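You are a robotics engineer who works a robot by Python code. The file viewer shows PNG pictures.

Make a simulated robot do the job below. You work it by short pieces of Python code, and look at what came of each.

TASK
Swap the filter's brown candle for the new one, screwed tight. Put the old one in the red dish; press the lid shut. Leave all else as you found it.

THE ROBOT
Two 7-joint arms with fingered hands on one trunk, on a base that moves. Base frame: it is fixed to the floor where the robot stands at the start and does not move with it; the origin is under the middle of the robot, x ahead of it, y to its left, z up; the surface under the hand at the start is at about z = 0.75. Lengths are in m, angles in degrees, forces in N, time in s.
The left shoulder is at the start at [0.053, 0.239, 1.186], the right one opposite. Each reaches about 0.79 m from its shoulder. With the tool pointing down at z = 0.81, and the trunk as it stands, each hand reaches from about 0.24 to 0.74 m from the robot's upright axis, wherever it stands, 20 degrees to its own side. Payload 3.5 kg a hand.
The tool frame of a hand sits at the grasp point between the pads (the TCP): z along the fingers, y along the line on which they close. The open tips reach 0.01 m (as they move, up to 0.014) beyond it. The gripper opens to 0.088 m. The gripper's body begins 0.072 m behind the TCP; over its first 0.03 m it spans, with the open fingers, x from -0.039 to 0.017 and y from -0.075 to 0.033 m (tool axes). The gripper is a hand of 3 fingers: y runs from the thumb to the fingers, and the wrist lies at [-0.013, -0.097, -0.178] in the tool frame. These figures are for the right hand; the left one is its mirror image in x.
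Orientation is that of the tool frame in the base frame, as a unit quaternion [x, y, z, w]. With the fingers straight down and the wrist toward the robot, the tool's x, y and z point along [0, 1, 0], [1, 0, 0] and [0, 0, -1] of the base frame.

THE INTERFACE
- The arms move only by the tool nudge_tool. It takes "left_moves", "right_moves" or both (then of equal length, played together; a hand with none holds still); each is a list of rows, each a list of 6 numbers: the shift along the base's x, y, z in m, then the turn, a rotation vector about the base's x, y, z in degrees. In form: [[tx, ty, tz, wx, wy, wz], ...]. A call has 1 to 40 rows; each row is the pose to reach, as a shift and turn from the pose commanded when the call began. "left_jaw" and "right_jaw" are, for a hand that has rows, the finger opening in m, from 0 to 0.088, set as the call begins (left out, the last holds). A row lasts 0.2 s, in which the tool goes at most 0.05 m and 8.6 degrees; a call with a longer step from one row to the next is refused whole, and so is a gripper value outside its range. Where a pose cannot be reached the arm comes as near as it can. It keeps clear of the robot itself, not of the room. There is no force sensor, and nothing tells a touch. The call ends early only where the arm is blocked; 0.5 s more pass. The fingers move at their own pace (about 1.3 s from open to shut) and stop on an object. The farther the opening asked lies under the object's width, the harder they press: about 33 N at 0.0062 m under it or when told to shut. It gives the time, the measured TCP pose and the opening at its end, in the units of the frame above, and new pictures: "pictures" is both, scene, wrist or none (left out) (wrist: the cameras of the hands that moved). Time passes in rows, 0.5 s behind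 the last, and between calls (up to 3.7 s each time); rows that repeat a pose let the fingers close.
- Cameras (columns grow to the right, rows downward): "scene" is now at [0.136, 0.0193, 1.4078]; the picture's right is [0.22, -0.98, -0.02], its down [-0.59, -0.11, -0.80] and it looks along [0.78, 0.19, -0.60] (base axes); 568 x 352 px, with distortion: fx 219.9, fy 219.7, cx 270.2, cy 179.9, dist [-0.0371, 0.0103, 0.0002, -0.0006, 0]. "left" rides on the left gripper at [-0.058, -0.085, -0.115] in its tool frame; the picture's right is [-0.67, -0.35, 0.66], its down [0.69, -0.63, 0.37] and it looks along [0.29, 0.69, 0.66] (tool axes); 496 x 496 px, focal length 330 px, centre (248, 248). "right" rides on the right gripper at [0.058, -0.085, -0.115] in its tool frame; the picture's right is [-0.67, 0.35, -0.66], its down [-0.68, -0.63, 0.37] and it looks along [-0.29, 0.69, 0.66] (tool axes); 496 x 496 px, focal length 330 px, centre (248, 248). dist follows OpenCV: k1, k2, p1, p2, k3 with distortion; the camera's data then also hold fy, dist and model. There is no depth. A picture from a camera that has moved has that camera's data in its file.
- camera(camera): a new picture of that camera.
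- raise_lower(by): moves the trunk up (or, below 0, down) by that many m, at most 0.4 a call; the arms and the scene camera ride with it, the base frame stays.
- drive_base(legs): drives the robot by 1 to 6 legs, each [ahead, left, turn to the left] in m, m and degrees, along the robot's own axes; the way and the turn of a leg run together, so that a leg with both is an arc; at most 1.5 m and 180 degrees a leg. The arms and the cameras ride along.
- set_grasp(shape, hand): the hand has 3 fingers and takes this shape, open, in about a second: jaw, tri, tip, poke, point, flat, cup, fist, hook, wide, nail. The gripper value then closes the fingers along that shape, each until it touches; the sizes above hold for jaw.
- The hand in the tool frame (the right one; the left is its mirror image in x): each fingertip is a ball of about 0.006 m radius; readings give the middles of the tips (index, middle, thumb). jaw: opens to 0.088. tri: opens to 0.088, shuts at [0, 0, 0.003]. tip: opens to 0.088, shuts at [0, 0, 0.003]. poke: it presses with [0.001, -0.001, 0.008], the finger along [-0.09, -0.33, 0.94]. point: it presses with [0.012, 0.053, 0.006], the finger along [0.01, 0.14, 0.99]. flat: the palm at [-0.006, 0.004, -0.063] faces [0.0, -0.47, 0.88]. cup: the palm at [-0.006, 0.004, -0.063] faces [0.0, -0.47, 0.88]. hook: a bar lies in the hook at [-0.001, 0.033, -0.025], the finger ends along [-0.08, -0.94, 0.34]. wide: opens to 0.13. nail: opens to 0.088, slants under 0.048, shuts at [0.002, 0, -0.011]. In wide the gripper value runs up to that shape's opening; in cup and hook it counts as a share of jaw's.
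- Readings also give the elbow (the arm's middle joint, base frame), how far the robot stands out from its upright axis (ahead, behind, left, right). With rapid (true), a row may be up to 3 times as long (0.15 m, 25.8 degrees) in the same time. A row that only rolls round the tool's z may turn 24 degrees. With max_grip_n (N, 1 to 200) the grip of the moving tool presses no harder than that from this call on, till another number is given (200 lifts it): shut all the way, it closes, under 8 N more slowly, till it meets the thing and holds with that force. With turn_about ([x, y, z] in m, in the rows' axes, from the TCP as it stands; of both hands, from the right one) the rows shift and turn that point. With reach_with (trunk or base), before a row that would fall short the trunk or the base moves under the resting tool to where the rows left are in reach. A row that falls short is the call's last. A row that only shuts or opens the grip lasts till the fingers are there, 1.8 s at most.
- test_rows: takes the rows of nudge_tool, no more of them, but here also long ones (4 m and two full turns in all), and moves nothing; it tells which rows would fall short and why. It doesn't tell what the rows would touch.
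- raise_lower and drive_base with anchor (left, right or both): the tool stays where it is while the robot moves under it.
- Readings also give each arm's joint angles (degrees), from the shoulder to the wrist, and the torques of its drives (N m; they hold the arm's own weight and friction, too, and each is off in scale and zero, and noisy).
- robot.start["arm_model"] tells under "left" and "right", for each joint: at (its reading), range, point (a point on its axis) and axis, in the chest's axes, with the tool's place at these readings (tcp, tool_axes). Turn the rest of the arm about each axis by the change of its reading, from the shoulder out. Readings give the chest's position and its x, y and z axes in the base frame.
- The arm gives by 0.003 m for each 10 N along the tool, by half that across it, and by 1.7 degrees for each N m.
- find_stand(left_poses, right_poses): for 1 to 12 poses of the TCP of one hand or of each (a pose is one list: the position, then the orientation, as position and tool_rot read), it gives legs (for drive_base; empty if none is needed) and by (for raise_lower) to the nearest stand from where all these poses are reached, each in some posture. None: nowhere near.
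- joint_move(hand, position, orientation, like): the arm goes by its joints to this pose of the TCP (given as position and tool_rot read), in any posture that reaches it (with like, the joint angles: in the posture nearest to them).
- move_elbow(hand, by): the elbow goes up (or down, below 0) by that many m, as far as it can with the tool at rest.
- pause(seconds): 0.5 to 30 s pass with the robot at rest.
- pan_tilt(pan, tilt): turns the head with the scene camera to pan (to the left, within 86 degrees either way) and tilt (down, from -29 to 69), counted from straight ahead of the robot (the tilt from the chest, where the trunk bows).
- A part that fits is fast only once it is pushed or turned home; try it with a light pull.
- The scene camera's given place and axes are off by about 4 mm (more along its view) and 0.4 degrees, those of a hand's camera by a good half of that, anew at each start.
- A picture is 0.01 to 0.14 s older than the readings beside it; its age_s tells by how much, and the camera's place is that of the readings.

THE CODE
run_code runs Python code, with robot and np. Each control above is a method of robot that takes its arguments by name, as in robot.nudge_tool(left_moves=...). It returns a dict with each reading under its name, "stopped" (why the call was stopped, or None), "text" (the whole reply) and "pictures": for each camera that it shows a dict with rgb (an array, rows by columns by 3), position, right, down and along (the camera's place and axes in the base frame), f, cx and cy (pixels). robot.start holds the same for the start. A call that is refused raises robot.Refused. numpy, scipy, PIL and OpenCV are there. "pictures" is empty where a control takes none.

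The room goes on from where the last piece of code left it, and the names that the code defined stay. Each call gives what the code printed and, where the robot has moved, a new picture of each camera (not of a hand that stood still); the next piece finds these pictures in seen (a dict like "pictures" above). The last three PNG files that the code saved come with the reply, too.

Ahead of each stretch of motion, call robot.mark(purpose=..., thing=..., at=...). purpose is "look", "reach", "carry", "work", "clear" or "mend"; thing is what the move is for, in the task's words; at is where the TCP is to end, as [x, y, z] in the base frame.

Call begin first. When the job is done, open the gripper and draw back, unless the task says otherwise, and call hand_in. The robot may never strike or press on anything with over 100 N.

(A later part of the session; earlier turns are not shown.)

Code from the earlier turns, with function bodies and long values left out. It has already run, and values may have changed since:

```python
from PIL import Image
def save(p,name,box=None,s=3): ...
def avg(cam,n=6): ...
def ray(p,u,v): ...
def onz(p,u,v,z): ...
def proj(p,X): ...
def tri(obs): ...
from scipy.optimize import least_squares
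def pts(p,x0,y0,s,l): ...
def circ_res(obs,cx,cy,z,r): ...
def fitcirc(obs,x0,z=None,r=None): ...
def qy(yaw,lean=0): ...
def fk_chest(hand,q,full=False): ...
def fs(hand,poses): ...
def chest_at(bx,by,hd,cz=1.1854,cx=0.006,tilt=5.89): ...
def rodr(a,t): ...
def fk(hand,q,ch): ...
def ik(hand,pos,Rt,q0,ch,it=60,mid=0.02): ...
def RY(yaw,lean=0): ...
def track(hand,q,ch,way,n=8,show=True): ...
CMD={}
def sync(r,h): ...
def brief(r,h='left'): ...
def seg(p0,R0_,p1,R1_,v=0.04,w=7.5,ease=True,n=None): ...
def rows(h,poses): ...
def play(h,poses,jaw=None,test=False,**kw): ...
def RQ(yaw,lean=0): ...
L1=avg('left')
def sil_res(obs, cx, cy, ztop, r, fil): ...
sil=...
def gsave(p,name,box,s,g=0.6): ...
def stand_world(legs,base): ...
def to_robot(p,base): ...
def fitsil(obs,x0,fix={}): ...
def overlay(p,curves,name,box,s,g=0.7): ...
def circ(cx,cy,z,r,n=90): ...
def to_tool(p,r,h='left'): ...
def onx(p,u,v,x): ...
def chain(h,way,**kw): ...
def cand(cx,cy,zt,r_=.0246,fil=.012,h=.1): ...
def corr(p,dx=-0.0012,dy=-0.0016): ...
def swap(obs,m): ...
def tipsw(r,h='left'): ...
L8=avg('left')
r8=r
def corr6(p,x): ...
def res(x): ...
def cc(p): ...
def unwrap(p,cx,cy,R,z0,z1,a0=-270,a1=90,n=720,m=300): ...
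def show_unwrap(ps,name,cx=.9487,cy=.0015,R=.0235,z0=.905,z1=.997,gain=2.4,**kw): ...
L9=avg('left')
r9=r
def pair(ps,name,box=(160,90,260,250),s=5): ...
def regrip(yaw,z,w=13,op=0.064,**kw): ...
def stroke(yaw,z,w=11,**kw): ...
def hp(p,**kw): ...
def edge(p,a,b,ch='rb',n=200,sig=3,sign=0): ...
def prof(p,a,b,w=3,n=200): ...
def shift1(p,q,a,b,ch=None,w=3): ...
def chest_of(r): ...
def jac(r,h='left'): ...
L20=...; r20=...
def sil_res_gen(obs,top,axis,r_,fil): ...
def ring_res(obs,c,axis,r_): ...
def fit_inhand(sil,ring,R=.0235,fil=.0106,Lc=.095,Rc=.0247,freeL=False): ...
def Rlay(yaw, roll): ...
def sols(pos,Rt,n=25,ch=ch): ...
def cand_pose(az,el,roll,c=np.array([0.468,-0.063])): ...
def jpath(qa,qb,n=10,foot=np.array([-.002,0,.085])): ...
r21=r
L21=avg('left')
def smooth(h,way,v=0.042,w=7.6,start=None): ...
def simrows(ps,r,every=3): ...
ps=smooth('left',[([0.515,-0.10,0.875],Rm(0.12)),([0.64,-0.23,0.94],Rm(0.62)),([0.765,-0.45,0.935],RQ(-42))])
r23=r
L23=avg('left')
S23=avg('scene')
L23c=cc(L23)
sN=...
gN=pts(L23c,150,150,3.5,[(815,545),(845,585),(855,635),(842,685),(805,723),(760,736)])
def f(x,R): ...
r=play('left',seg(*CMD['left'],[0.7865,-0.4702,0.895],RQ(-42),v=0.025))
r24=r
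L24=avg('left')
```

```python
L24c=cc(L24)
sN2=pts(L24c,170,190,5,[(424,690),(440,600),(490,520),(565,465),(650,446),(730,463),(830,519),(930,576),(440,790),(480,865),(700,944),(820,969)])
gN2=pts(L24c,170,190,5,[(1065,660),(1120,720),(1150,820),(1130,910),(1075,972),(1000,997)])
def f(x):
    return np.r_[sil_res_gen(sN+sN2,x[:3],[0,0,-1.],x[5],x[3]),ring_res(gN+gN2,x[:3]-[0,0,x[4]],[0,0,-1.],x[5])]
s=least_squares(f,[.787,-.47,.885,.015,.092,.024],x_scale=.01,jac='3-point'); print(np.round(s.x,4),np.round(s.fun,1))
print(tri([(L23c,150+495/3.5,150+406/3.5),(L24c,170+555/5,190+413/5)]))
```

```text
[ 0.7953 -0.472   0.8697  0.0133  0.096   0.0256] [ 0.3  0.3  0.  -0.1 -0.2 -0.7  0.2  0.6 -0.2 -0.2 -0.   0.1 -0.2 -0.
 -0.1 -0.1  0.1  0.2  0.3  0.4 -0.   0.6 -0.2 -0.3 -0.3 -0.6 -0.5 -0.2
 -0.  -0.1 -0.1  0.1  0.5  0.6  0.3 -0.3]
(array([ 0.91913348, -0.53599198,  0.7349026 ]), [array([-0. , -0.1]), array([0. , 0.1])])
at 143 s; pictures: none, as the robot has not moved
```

```python
RC=0.0243
s=least_squares(lambda x:np.r_[sil_res_gen(sN2,x[:3],[0,0,-1.],RC,x[3]),ring_res(gN2,x[:3]-[0,0,x[4]],[0,0,-1.],RC)],[.787,-.47,.885,.015,.092],x_scale=.01,jac='3-point'); print(np.round(s.x,4))
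off=s.x[:3]-np.array(r24['left_position']); print('offset',np.round(off,4))
pg=np.array([s.x[0],s.x[1],s.x[2]-0.035])-RQ(-42).apply([0.001,0.001,0])+0.5*np.r_[(CMD['left'][0]-r24['left_position'])[:2],0]
print(np.round(pg,4))
assert np.linalg.norm(off[:2])<0.008 and 0.835<pg[2]<0.852
robot.mark(purpose="reach", thing="the new candle", at=[float(x) for x in pg])
r=play('left',seg(*CMD['left'],pg,RQ(-42),v=0.025)); brief(r)
L25=avg('left',3)
r=play('left',[CMD['left']],jaw=0.0,max_grip_n=14); brief(r); print(r['left_fingertips'])
L26=avg('left',3); r26=r
im=Image.new('RGB',(1400,700))
for i,p in enumerate((L25,L26)): im.paste(Image.fromarray(p['rgb']).crop((150,170,450,470)).resize((700,700),Image.LANCZOS),(700*i,0))
im.save('a.png')
```

```text
[ 0.7898 -0.4714  0.8735  0.0081  0.0894]
offset [ 0.0034 -0.0024 -0.0208]
[ 0.7885 -0.4721  0.8385]
t 144.8 stopped None pos [0.7881, -0.4713, 0.8381] ypr [-42.1  -0.   -0.3] open 0.0721 
  q [31.1, 57.5, -15.2, 62.8, 57.1, -64.5, 52.8] elbow [0.6064, -0.1318, 1.0476] 
  tq [7.9, 7.8, 4.82, 3.43, -0.22, -0.01, -0.11] base [0.1022, -0.0657, -76.5] chest [0.1025, -0.0708, 1.1856]
t 146.5 stopped None pos [0.788, -0.4712, 0.838] ypr [-42.1  -0.   -0.3] open 0.0407 
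  q [31.1, 57.5, -15.2, 62.9, 57.1, -64.5, 52.8] elbow [0.6064, -0.1318, 1.0476] 
  tq [7.4, 7.65, 4.84, 3.57, -0.29, 0.11, -0.14] base [0.1022, -0.0657, -76.5] chest [0.1025, -0.0707, 1.1856]
[[-0.006, 0.025, 0.0028], [0.009, 0.0254, 0.0026], [-0.0003, -0.0295, 0.003]]
at 147 s; pictures: scene, left, a.png
```

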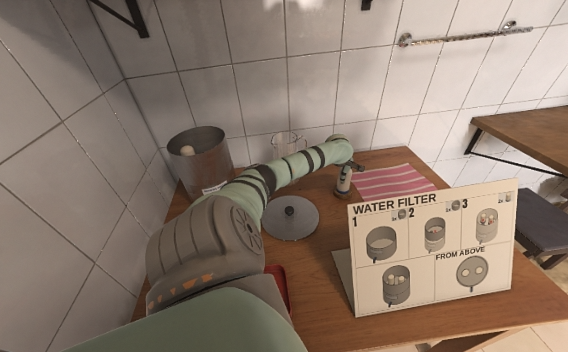

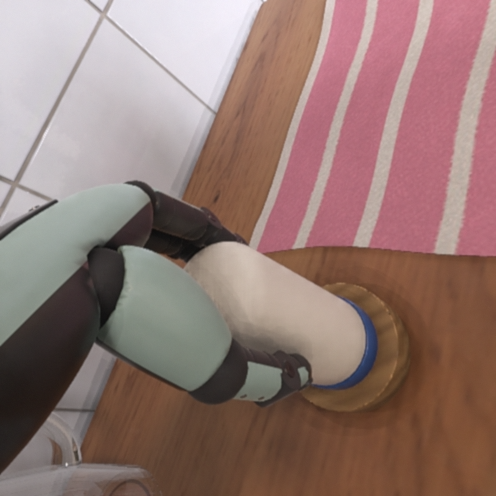

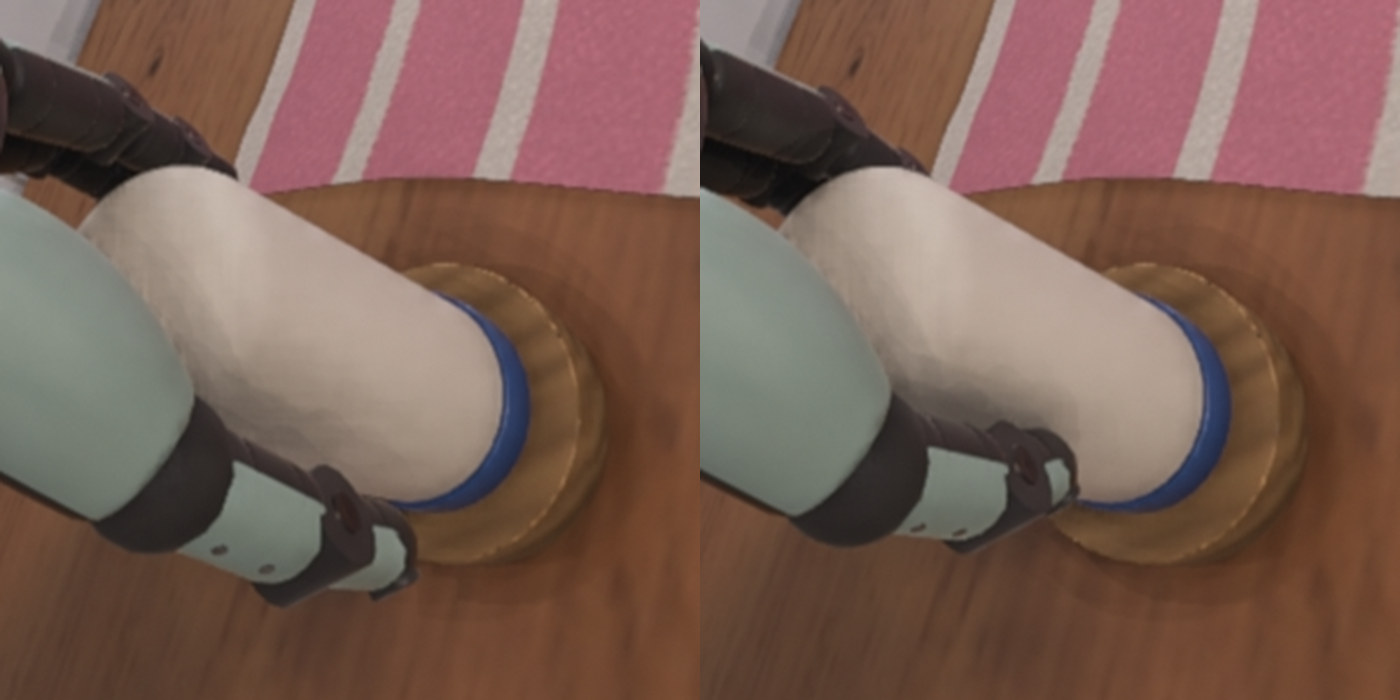

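```python
p0=CMD['left'][0]
robot.mark(purpose="carry", thing="the new candle", at=[0.95,0.003,1.14])
r=play('left',seg(*CMD['left'],p0+[0,0,0.05],RQ(-42),v=0.018)); brief(r); print(r['left_fingertips'])
L27=avg('left',3); S27=avg('scene'); r27=r
save(S27,'b.png',(315,130,375,210),12); save(L27,'a.png',s=2)
ps=smooth('left',[([0.80,-0.40,1.02],RQ(-38)),([0.87,-0.2,1.13],RQ(-22)),([0.95,0.003,1.135],RQ(-8))],v=0.04)
simrows(ps,r); print(play('left',ps,test=True))
```

```text
t 147.7 stopped None pos [0.7872, -0.4706, 0.8889] ypr [-42.1   0.   -0.4] open 0.0393 
  q [31.7, 61.5, -12.9, 68.6, 62.1, -72.6, 55.8] elbow [0.6147, -0.1277, 1.0677] 
  tq [8.75, 8.19, 5.89, 3.41, -0.25, 0.13, -0.12] base [0.1022, -0.0657, -76.5] chest [0.1029, -0.0709, 1.1856]
[[-0.006, 0.025, 0.0028], [0.0096, 0.0244, 0.0026], [0.0002, -0.0277, 0.0029]]
0 [ 0.789 -0.466  0.902] e0.000 [ 31  63 -12  70  63 -75  57] el [ 0.62 -0.12  1.07] wr [ 0.72 -0.39  1.08]
3 [ 0.796 -0.418  0.995] e0.000 [ 25  75  -4  83  77 -87  65] el [ 0.64 -0.08  1.12] wr [ 0.73 -0.35  1.17]
6 [ 0.818 -0.342  1.073] e0.000 [  5  89  15  88  90 -91  69] el [ 0.65 -0.02  1.18] wr [ 0.74 -0.28  1.25]
9 [ 0.852 -0.246  1.118] e0.000 [ -15   85   46   87   94 -104   68] el [0.64 0.03 1.17] wr [ 0.77 -0.19  1.3 ]
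12 [ 0.892 -0.143  1.138] e0.000 [ -21   78   64   82   92 -113   62] el [0.63 0.06 1.16] wr [ 0.8  -0.1   1.32]
15 [ 0.933 -0.039  1.137] e0.000 [ -22   76   76   69   84 -113   49] el [0.62 0.07 1.15] wr [ 0.84 -0.01  1.32]
17 [0.95  0.003 1.135] e0.000 [ -23   76   81   62   80 -110   42] el [0.62 0.07 1.15] wr [0.86 0.03 1.31]
every row is in reach
at 148 s; pictures: scene, left, b.png, a.png
```

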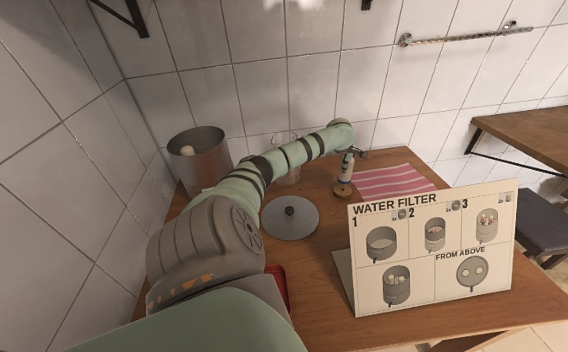

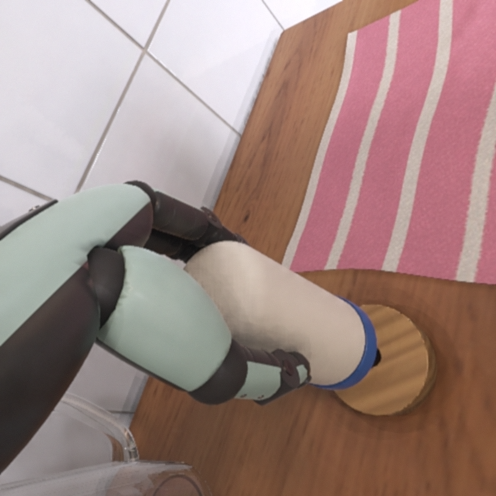

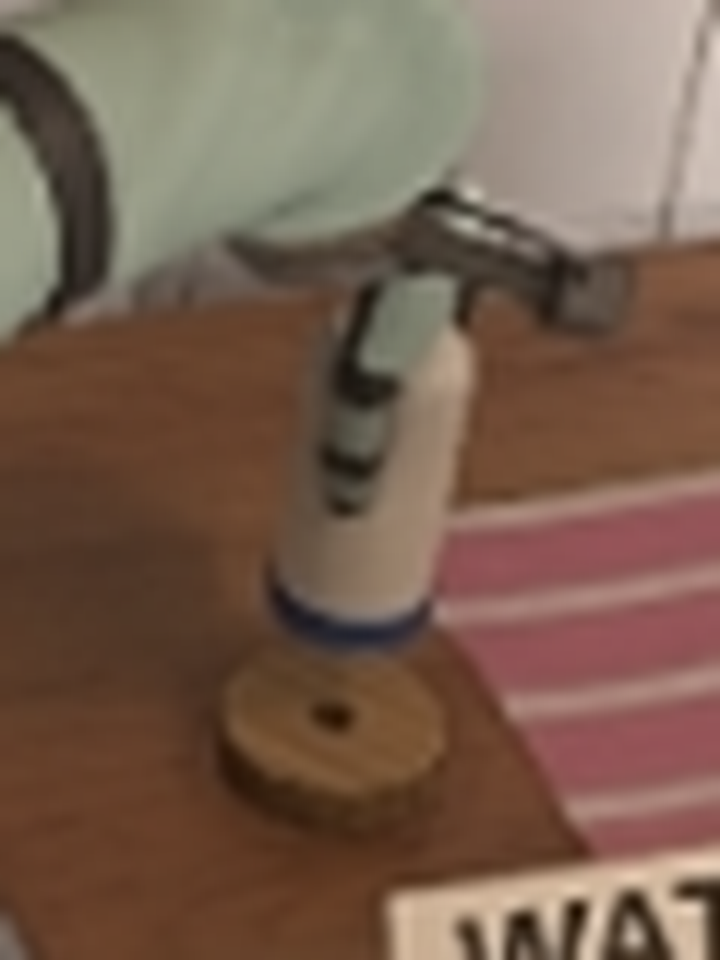

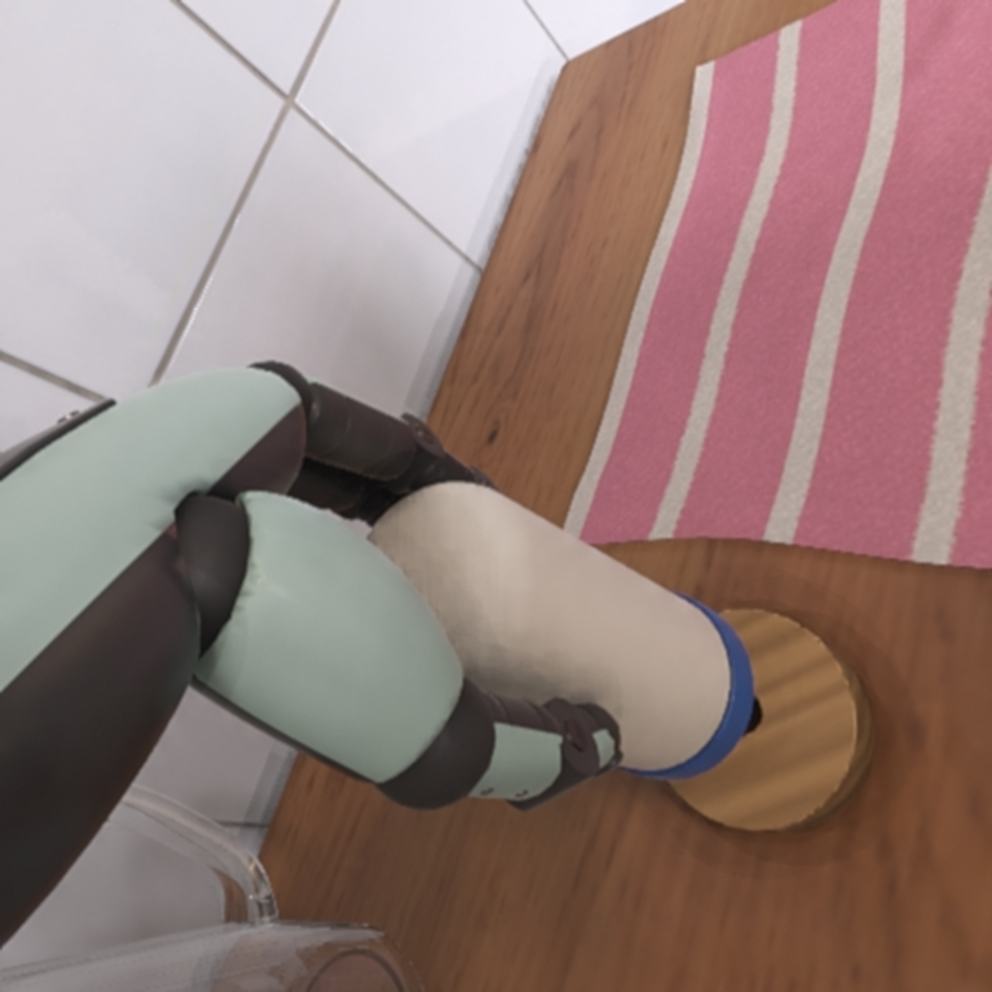

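```python
robot.mark(purpose="carry", thing="the new candle", at=[0.95,0.003,1.135])
r=play('left',ps); brief(r); print(r['left_fingertips']); r28=r
L28=avg('left'); gsave(L28,'a.png',(180,200,496,496),4,0.75)
im=Image.new('RGB',(1400,980))
for i,p in enumerate((L26,L27)): im.paste(Image.fromarray(p['rgb']).crop((340,280,440,420)).resize((700,980),Image.LANCZOS),(700*i,0))
im.save('b.png')
```

```text
t 152.2 stopped None pos [0.9512, 0.0034, 1.1347] ypr [-8.2  0.2 -0. ] open 0.0395 
  q [-23.2, 76.8, 81.3, 61.2, 79.7, -110.5, 41.7] elbow [0.6187, 0.0747, 1.1548] 
  tq [-0.57, 10.2, 3.57, 5.23, -0.12, 0.18, -0.09] base [0.1022, -0.0657, -76.5] chest [0.1024, -0.068, 1.1848]
[[-0.0042, 0.0256, 0.0029], [0.009, 0.0252, 0.0038], [0.0002, -0.0277, 0.0029]]
at 152 s; pictures: scene, left, a.png, b.png
```

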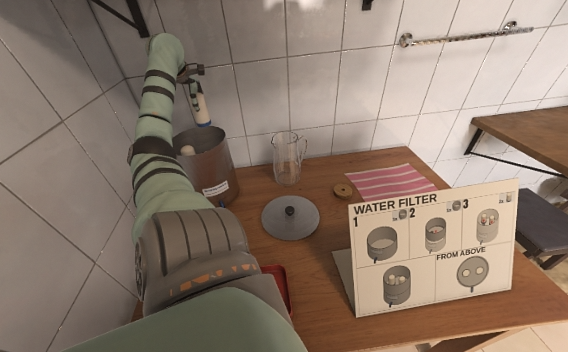

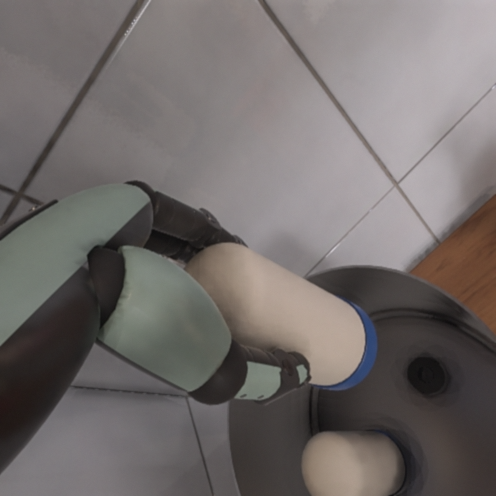

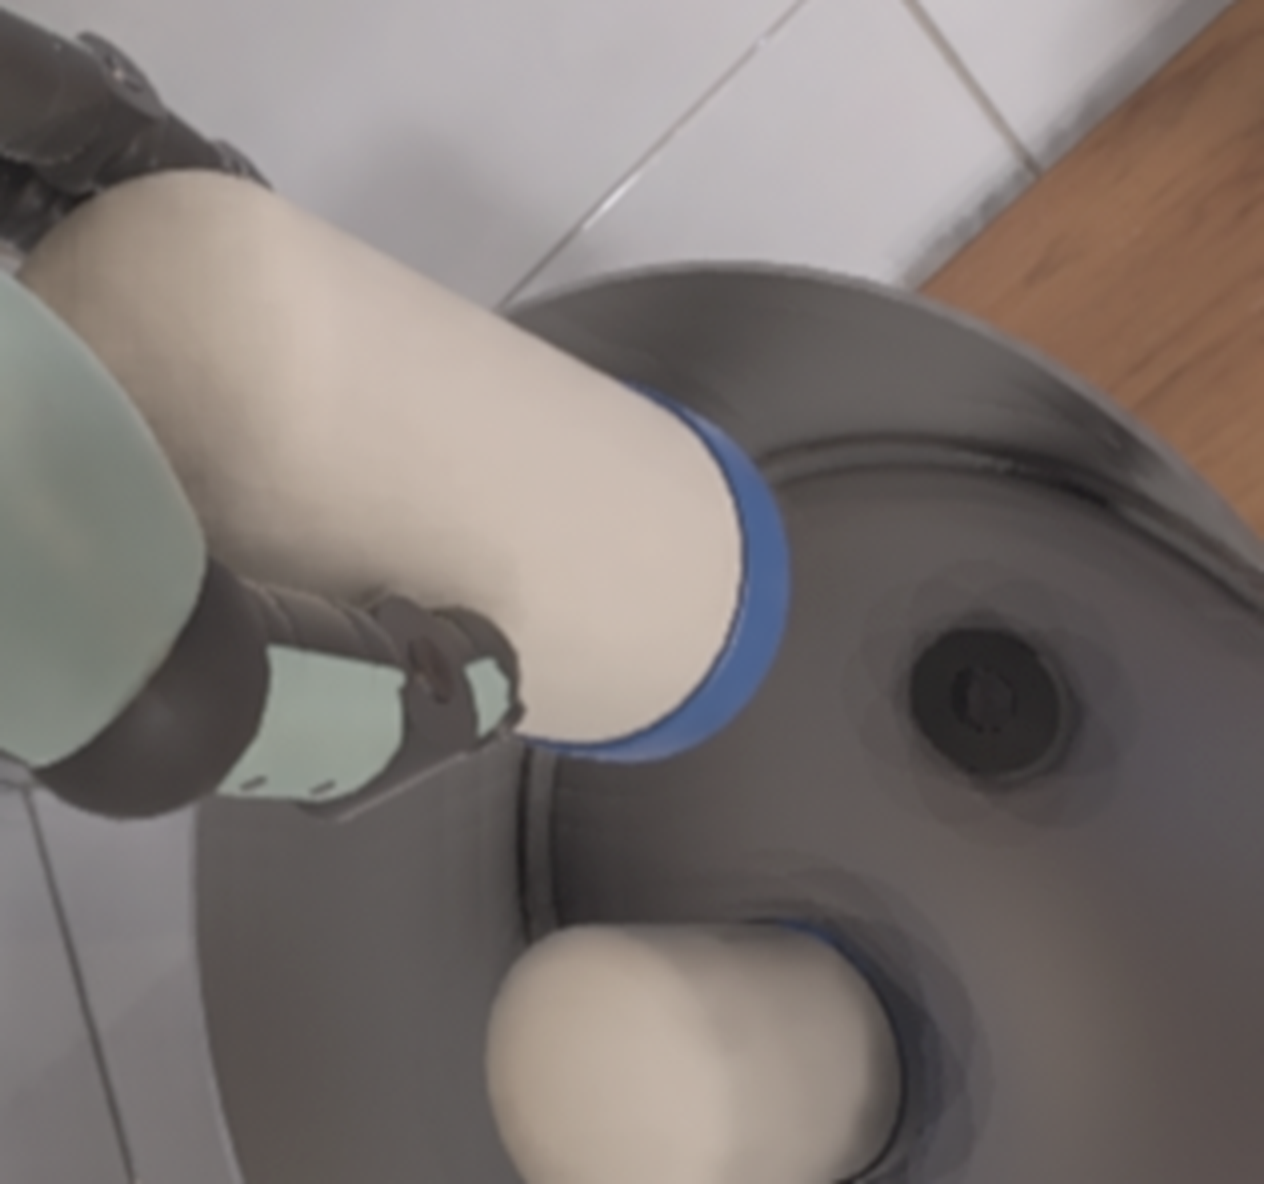

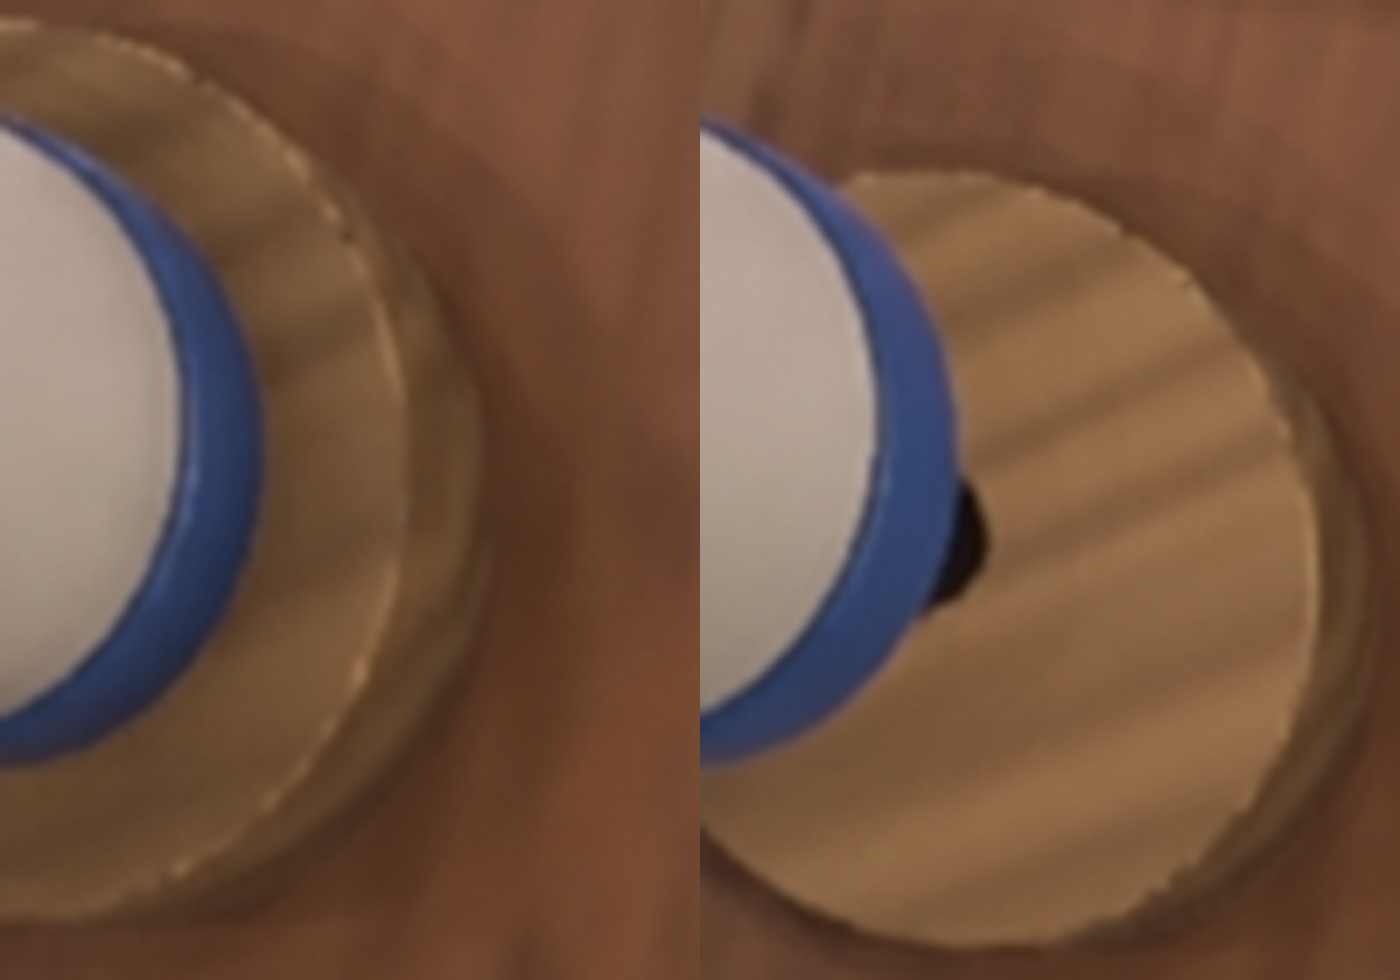

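```python
B=np.array([[-0.6706,-0.3480,0.6552],[0.6845,-0.6308,0.3654],[0.2862,0.6935,0.6612]])
allT=[to_tool(p,rr) for p,rr in ((L20,r20),(L21,r21),(L23,r23),(L24,r24),(L26,r26),(L27,r27),(L28,r28),(L8,r8),(L9,r9))]
TC={k:np.mean([t[k] for t in allT],0) for k in('position','right','down','along')}; TC.update(f=L28['f'],cx=248.,cy=248.)
print(TC); TCc=cc(TC)
def shifted(p,d): q=dict(p); q['position']=p['position']+np.array(d); return q
A_=TCc; B_=shifted(TCc,[0,0,-0.05])
h26=pts(A_,340,280,7,[(50,25),(180,70),(295,160),(365,275),(405,420),(398,560),(360,672),(272,803),(180,872),(60,915)])
h27=pts(B_,240,280,7,[(860,178),(945,173),(1035,188),(1120,230),(1185,283),(1260,378),(1305,490),(1318,590),(1298,710),(1245,810),(1160,895),(1060,937),(960,946),(830,917),(730,848)])
print('ring top in tool frame',fitcirc(h26+h27,[0.001,-.001,.068,.036]))
sT=pts(TCc,180,200,4,[(25,268),(70,215),(130,180),(195,168),(260,183),(380,247),(500,312),(600,368),(530,735)])
gT=pts(TCc,180,200,4,[(660,403),(705,445),(735,505),(743,570),(728,640),(688,700),(635,735),(580,742)])
for R in(.0235,.024,.0245): fit_inhand(sT,gT,R=R,freeL=True)
b28=pts(TCc,180,200,4,[(909,690),(925,650),(975,627),(1030,645),(1060,695),(1050,745),(1000,776),(945,757)])
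for z in(.228,.233,.238): print(fitcirc(b28,[.001,.001,z,.016],z=z))
```

```text
{'position': array([-0.05880609, -0.08440096, -0.11419773]), 'right': array([-0.66990038, -0.34839534,  0.65566507]), 'down': array([ 0.68559289, -0.62920585,  0.36612881]), 'along': array([0.28502263, 0.69478655, 0.66034133]), 'f': 329.7, 'cx': 248.0, 'cy': 248.0}
ring top in tool frame (array([-0.0005, -0.0014,  0.0628,  0.0352]), array([-0.3,  0.2, -0.2, -0. , -0.4, -0.2,  0.2,  0.1,  0.2,  0.1, -0.3,
       -0.1, -0.2,  0.2,  0.5,  0.4,  0.2, -0.1, -0.1, -0. , -0.5, -0.2,
        0. , -0.2,  0.4]))
top [-0.001  -0.0026 -0.0398] tilt deg [-0.2  0. ] L 0.0888 collar [-0.0014 -0.0025  0.0489] res [-0.2  0.1  0.1  0.  -0.2 -0.   0.2  0.2 -0.1  0.  -0.2 -0.2 -0.1  0.1
  0.2  0.2 -0.1]
top [ 0.0001 -0.001  -0.0382] tilt deg [-0.2  0.1] L 0.0906 collar [-0.0002 -0.0008  0.0523] res [-0.2  0.1  0.1 -0.  -0.2 -0.   0.2  0.2 -0.1  0.  -0.2 -0.2 -0.1  0.1
  0.2  0.2 -0.1]
top [ 0.0013  0.0005 -0.0367] tilt deg [-0.2  0.2] L 0.0924 collar [0.0011 0.0009 0.0557] res [-0.2  0.2  0.1 -0.  -0.2  0.   0.2  0.2 -0.1  0.  -0.2 -0.2 -0.1  0.1
  0.2  0.2 -0.1]
(array([-0.0025, -0.0011,  0.228 ,  0.0156]), array([-0.1,  0.4,  0.1, -0.5, -0.1,  0.5, -0.3, -0.1]))
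(array([-1.70e-03,  1.00e-04,  2.33e-01,  1.58e-02]), array([-0.1,  0.4,  0.1, -0.5, -0.1,  0.5, -0.3, -0.1]))
(array([-0.0008,  0.0012,  0.238 ,  0.016 ]), array([-0.1,  0.4,  0.1, -0.5, -0.1,  0.5, -0.3, -0.1]))
at 152 s; pictures: none, as the robot has not moved
```

```python
AX=np.array([-0.0005,-0.0014])
p1=CMD['left'][0]+[0.0011,-0.0016,0]; p1[2]=1.035
robot.mark(purpose="carry", thing="the new candle into the socket", at=[0.951,0.002,0.975])
r=play('left',seg(*CMD['left'],p1,RQ(-8),v=0.028)); brief(r); r29=r
L29=avg('left',8)
def ov_tool(p,curves,name,box,s,g=0.6):
    q=dict(TCc); q['rgb']=p['rgb']; overlay(q,curves,name,box,s,g)
zb=1.035-0.903
ov_tool(L29,[(circ(*AX,zb,.0158,40),'lime'),(circ(*AX,zb,.007,24),'lime')],'a.png',(330,290,440,410),10,0.55)
```

```text
t 153.6 stopped None pos [0.9505, 0.0019, 1.0355] ypr [-8.2  0.2 -0. ] open 0.0395 
  q [-20.5, 64.6, 72.9, 68.3, 72.9, -99.1, 38.5] elbow [0.6, 0.0857, 1.0915] 
  tq [-1.07, 10.54, 4.63, 5.54, -0.07, 0.16, -0.12] base [0.1022, -0.0657, -76.5] chest [0.1025, -0.0681, 1.1848]
at 154 s; pictures: scene, left, a.png
```

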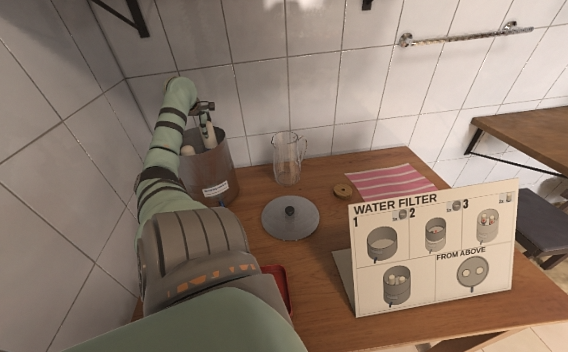

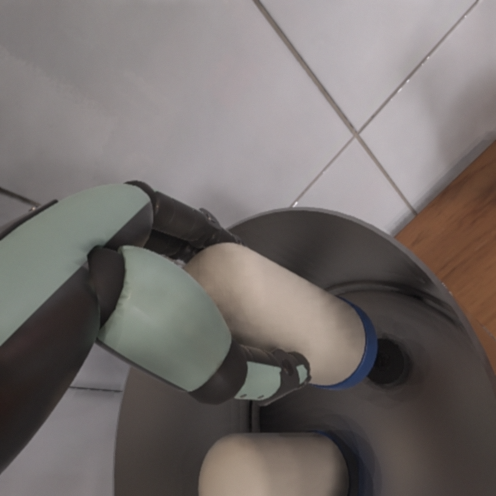

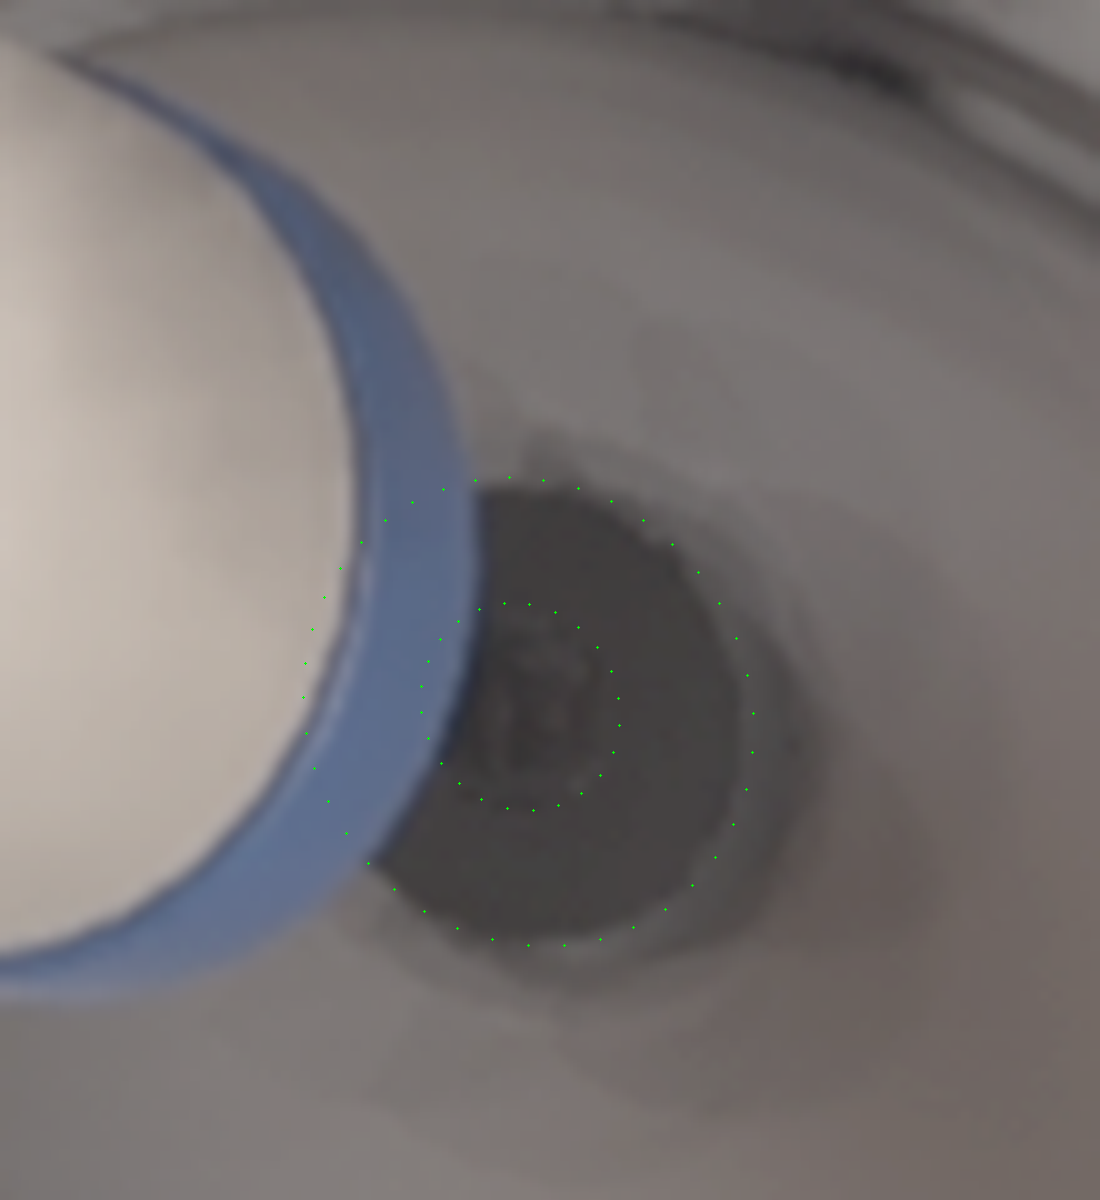

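```python
C1=CMD['left'][0][:2].copy(); print(C1)
robot.mark(purpose="carry", thing="the new candle into the socket", at=[float(C1[0]),float(C1[1]),0.971])
ps=[(np.r_[C1,z],RQ(-8)) for z in (1.022,1.003,0.990,0.983,0.978,0.974,0.971)]
r=play('left',ps); brief(r); print(r['left_fingertips']); r30=r
L30=avg('left',4); S30=avg('scene')
inh=dict(top=((180,245),(205,270)),side=((290,255),(275,285)),collar=((355,342),(385,342)),collar_b=((335,375),(338,395)))
print({k:round(float(shift1(L29,L30,*v)),1) for k,v in inh.items()})
gsave(L30,'a.png',None,2.5,0.7)
```

```text
[0.9511 0.0014]
t 155.3 stopped None pos [0.9501, 0.0019, 0.9693] ypr [-8.2  0.2 -0. ] open 0.0395 
  q [-18.6, 58.4, 68.3, 68.3, 67.2, -89.9, 34.3] elbow [0.5872, 0.0836, 1.0621] 
  tq [-0.64, 10.36, 4.27, 5.77, -0.12, 0.23, -0.09] base [0.1022, -0.0657, -76.5] chest [0.1023, -0.068, 1.1848]
[[-0.0042, 0.0256, 0.0029], [0.009, 0.0252, 0.0038], [0.001, -0.028, 0.0024]]
{'top': 0.0, 'side': 1.7, 'collar': -0.2, 'collar_b': 0.4}
at 155 s; pictures: scene, left, a.png
```

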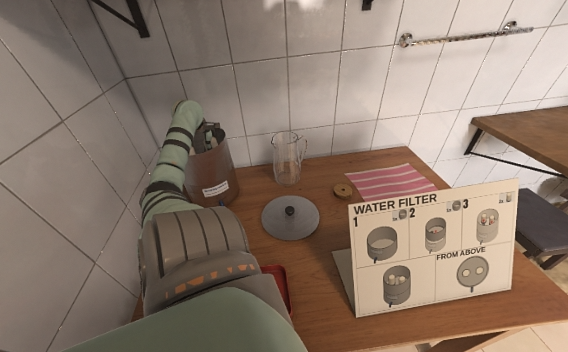

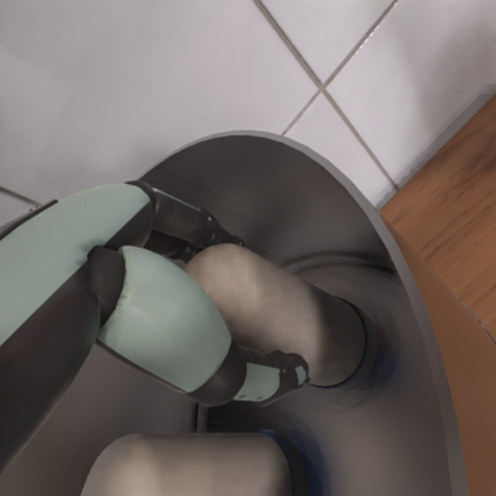

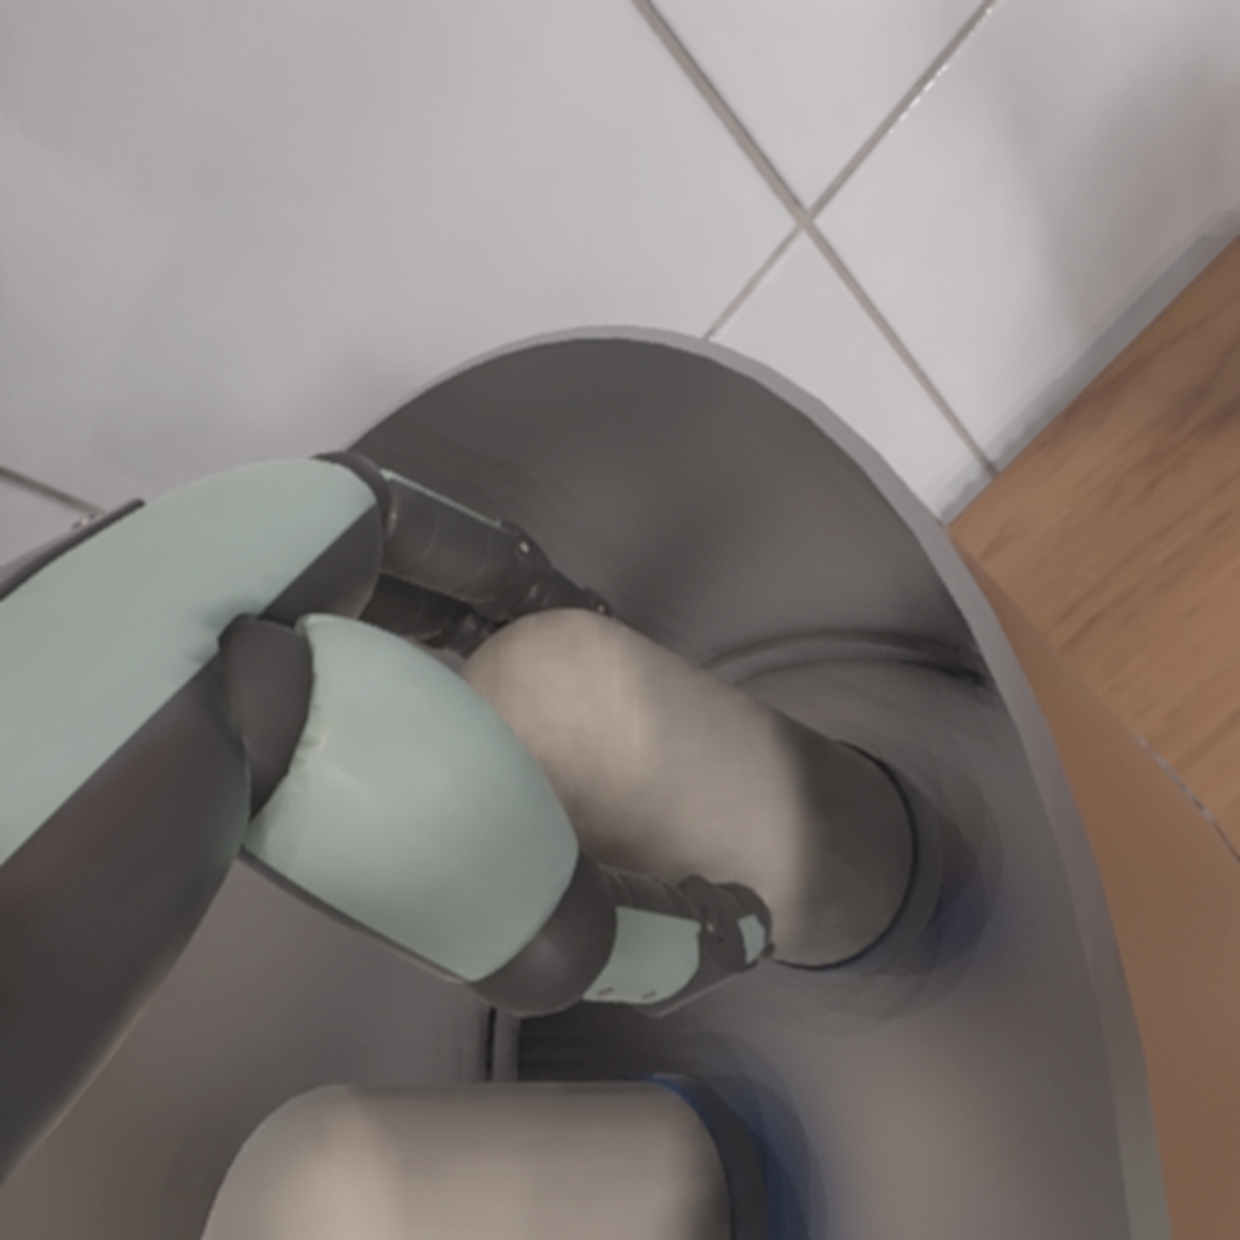

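```python
robot.mark(purpose="work", thing="screw in the new candle", at=[float(C1[0]),float(C1[1]),0.967])
r=play('left',[(np.r_[C1,z],RQ(-8)) for z in (0.969,0.967)]); brief(r); print(r['left_fingertips'])
L31=avg('left',4)
print({k:round(float(shift1(L30,L31,*v)),1) for k,v in inh.items()})
ch_l=dict(rim=((245,115),(245,150)),rim_r=((420,330),(450,320)),groove=((345,240),(345,275)),white=((180,420),(180,450)))
print({k:round(float(shift1(L30,L31,*v)),1) for k,v in ch_l.items()})
```

```text
t 155.9 stopped None pos [0.9498, 0.0028, 0.9683] ypr [-8.2  0.   0. ] open 0.0394 
  q [-18.5, 58.3, 68.2, 68.0, 67.0, -89.5, 34.0] elbow [0.5855, 0.0844, 1.063] 
  tq [-1.55, 8.71, 3.68, 4.5, -0.2, -0.21, -0.14] base [0.1022, -0.0657, -76.5] chest [0.1032, -0.0683, 1.184]
[[-0.0042, 0.0256, 0.0029], [0.009, 0.0252, 0.0038], [0.0012, -0.0293, 0.0025]]
{'top': 0.0, 'side': 0.3, 'collar': -0.3, 'collar_b': 0.4}
{'rim': -1.9, 'rim_r': -1.4, 'groove': -0.2, 'white': 0.2}
at 156 s; pictures: scene
```

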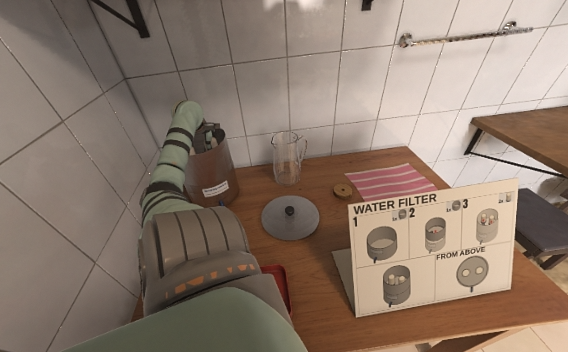

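```python
C0=np.array([0.9496,0.0021])
robot.mark(purpose="work", thing="screw in the new candle", at=[0.9496,0.0021,0.966])
pe=np.r_[C0,0.9655]-RQ(-48).apply([0.0003,-0.0015,0])
r=play('left',seg(*CMD['left'],pe,RQ(-48),w=8)); brief(r); print(r['left_fingertips'])
L32=avg('left',3)
r,L33=regrip(62,0.971); brief(r)
im=Image.new('RGB',(1488,744))
for i,p in enumerate((L32,L33)): im.paste(Image.fromarray((255*(p['rgb']/255.)**.7).astype(np.uint8)).resize((744,744),Image.LANCZOS),(744*i,0))
im.save('a.png')
```

```text
t 157.7 stopped None pos [0.9487, 0.002, 0.9673] ypr [-47.9  -0.2  -0.2] open 0.0391 
  q [-14.5, 66.7, 74.1, 43.6, 91.7, -95.1, -18.5] elbow [0.6115, 0.0639, 1.0955] 
  tq [-0.46, 8.87, 0.54, 3.47, -0.12, -0.27, -0.16] base [0.1022, -0.0657, -76.5] chest [0.1027, -0.0674, 1.1851]
[[-0.0051, 0.0237, 0.0032], [0.0085, 0.0244, 0.0029], [0.0012, -0.0293, 0.0025]]
t 161.3 stopped None pos [0.9485, 0.0013, 0.97] ypr [62.1  0.1 -0.1] open 0.0645 
  q [5.2, 64.2, 56.4, 54.9, 40.1, -125.0, 113.2] elbow [0.6201, -0.008, 1.0718] 
  tq [1.97, 11.14, 1.66, 5.63, -0.4, -0.33, -0.09] base [0.1022, -0.0657, -76.5] chest [0.1036, -0.0691, 1.1846]
at 161 s; pictures: scene, left, a.png
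```

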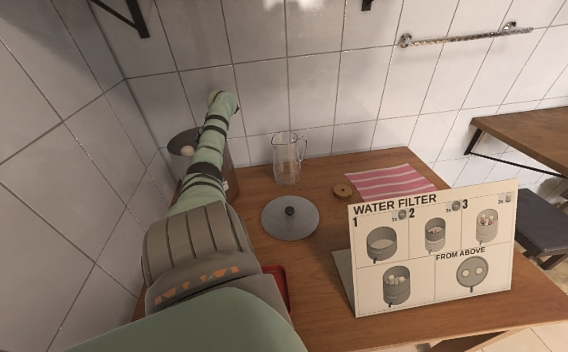

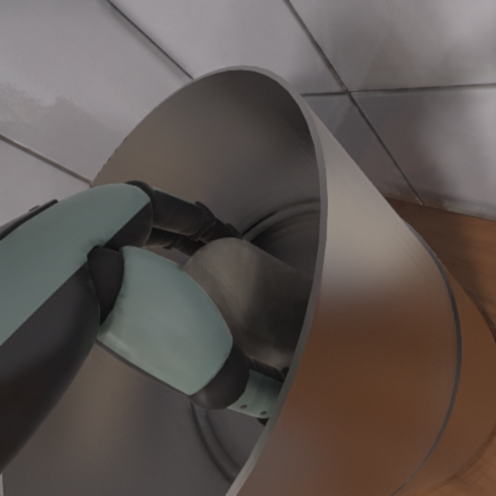

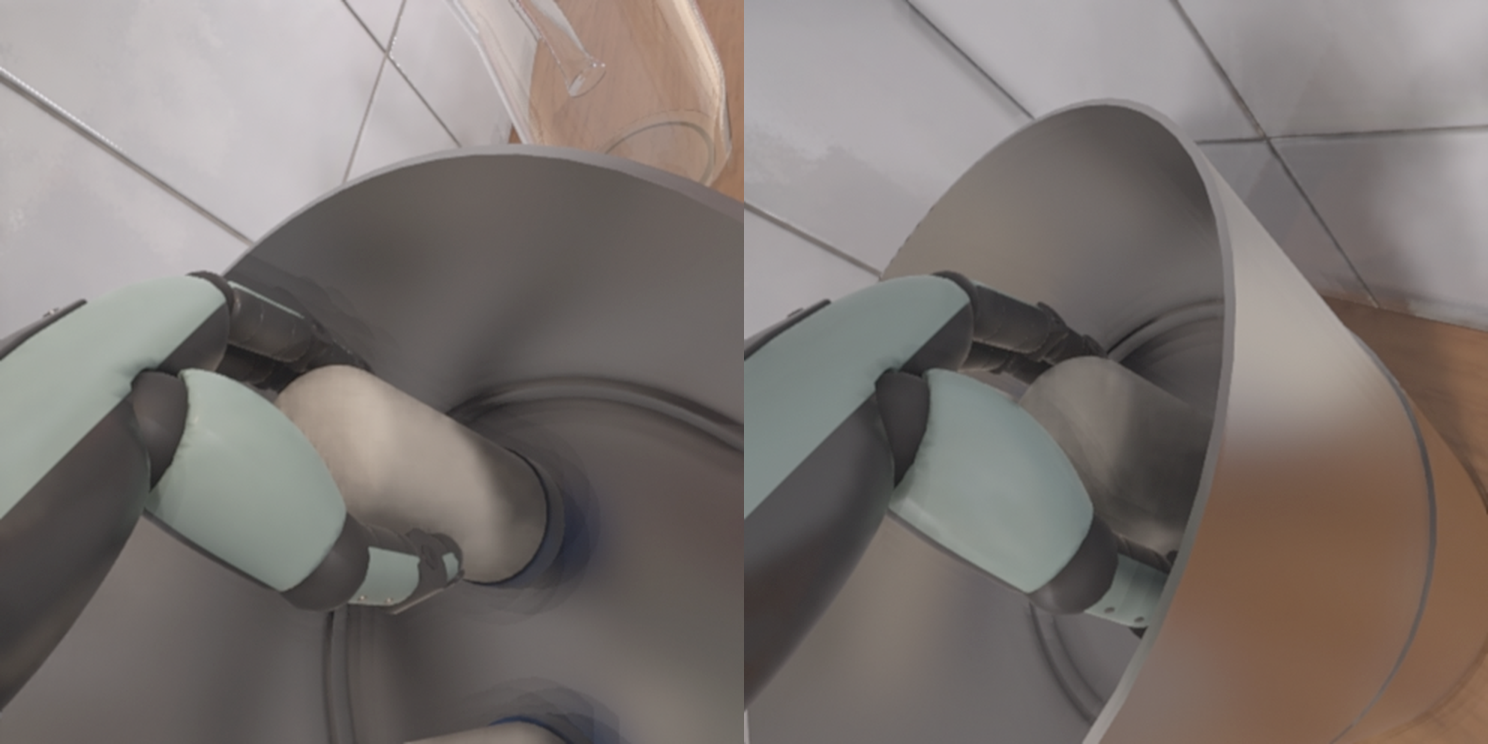

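```python
C0=np.array([0.9502,0.0021])
robot.mark(purpose="work", thing="screw in the new candle", at=[0.950,0.002,0.968])
ps=[(np.r_[C0,0.971],RQ(62)),(np.r_[C0,0.971],RQ(62))]
ps=[CMD['left']]+[(np.r_[C0,0.969],RQ(60))]; ps+=seg(*ps[-1],np.r_[C0,0.9675],RQ(-48),w=11)
r=play('left',ps,jaw=0.0,max_grip_n=22); brief(r); print(r['left_fingertips'])
L34=avg('left',3)
r=play('left',[(np.r_[C0,0.972],RQ(-48)),(np.r_[C0,0.9745],RQ(-48))]); brief(r)
L35=avg('left',3)
ch2=dict(rim=((330,90),(330,125)),rim_l=((180,135),(200,163)),groove=((365,235),(365,290)),white=((355,460),(350,494)))
print({k:round(float(shift1(L34,L35,*v)),1) for k,v in {**inh,**ch2}.items()})
im=Image.new('RGB',(1488,744))
for i,p in enumerate((L34,L35)): im.paste(Image.fromarray((255*(p['rgb']/255.)**.7).astype(np.uint8)).resize((744,744),Image.LANCZOS),(744*i,0))
im.save('a.png')
```

```text
t 165.7 stopped None pos [0.9485, 0.0042, 0.9697] ypr [-47.9  -0.1   0.1] open 0.0364 
  q [-15.2, 66.5, 74.0, 44.3, 91.9, -94.9, -18.3] elbow [0.6099, 0.0673, 1.0954] 
  tq [-0.4, 8.98, 0.98, 3.99, 0.16, -0.07, -0.13] base [0.1022, -0.0657, -76.5] chest [0.1019, -0.067, 1.1847]
[[-0.0052, 0.0262, 0.0031], [0.0082, 0.0259, 0.0031], [0.0008, -0.0274, 0.0023]]
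t 166.5 stopped None pos [0.9515, 0.0027, 0.9709] ypr [-47.8   0.2  -0.2] open 0.0363 
  q [-15.4, 66.6, 74.1, 44.9, 92.2, -95.5, -17.4] elbow [0.6093, 0.0692, 1.0985] 
  tq [-0.63, 13.44, 4.33, 9.12, 0.66, 0.77, -0.03] base [0.1022, -0.0657, -76.5] chest [0.1054, -0.0669, 1.1851]
{'top': 2.3, 'side': -1.0, 'collar': 1.1, 'collar_b': -0.3, 'rim': 1.1, 'rim_l': 2.1, 'groove': 0.0, 'white': -1.7}
at 166 s; pictures: scene, left, a.png
```

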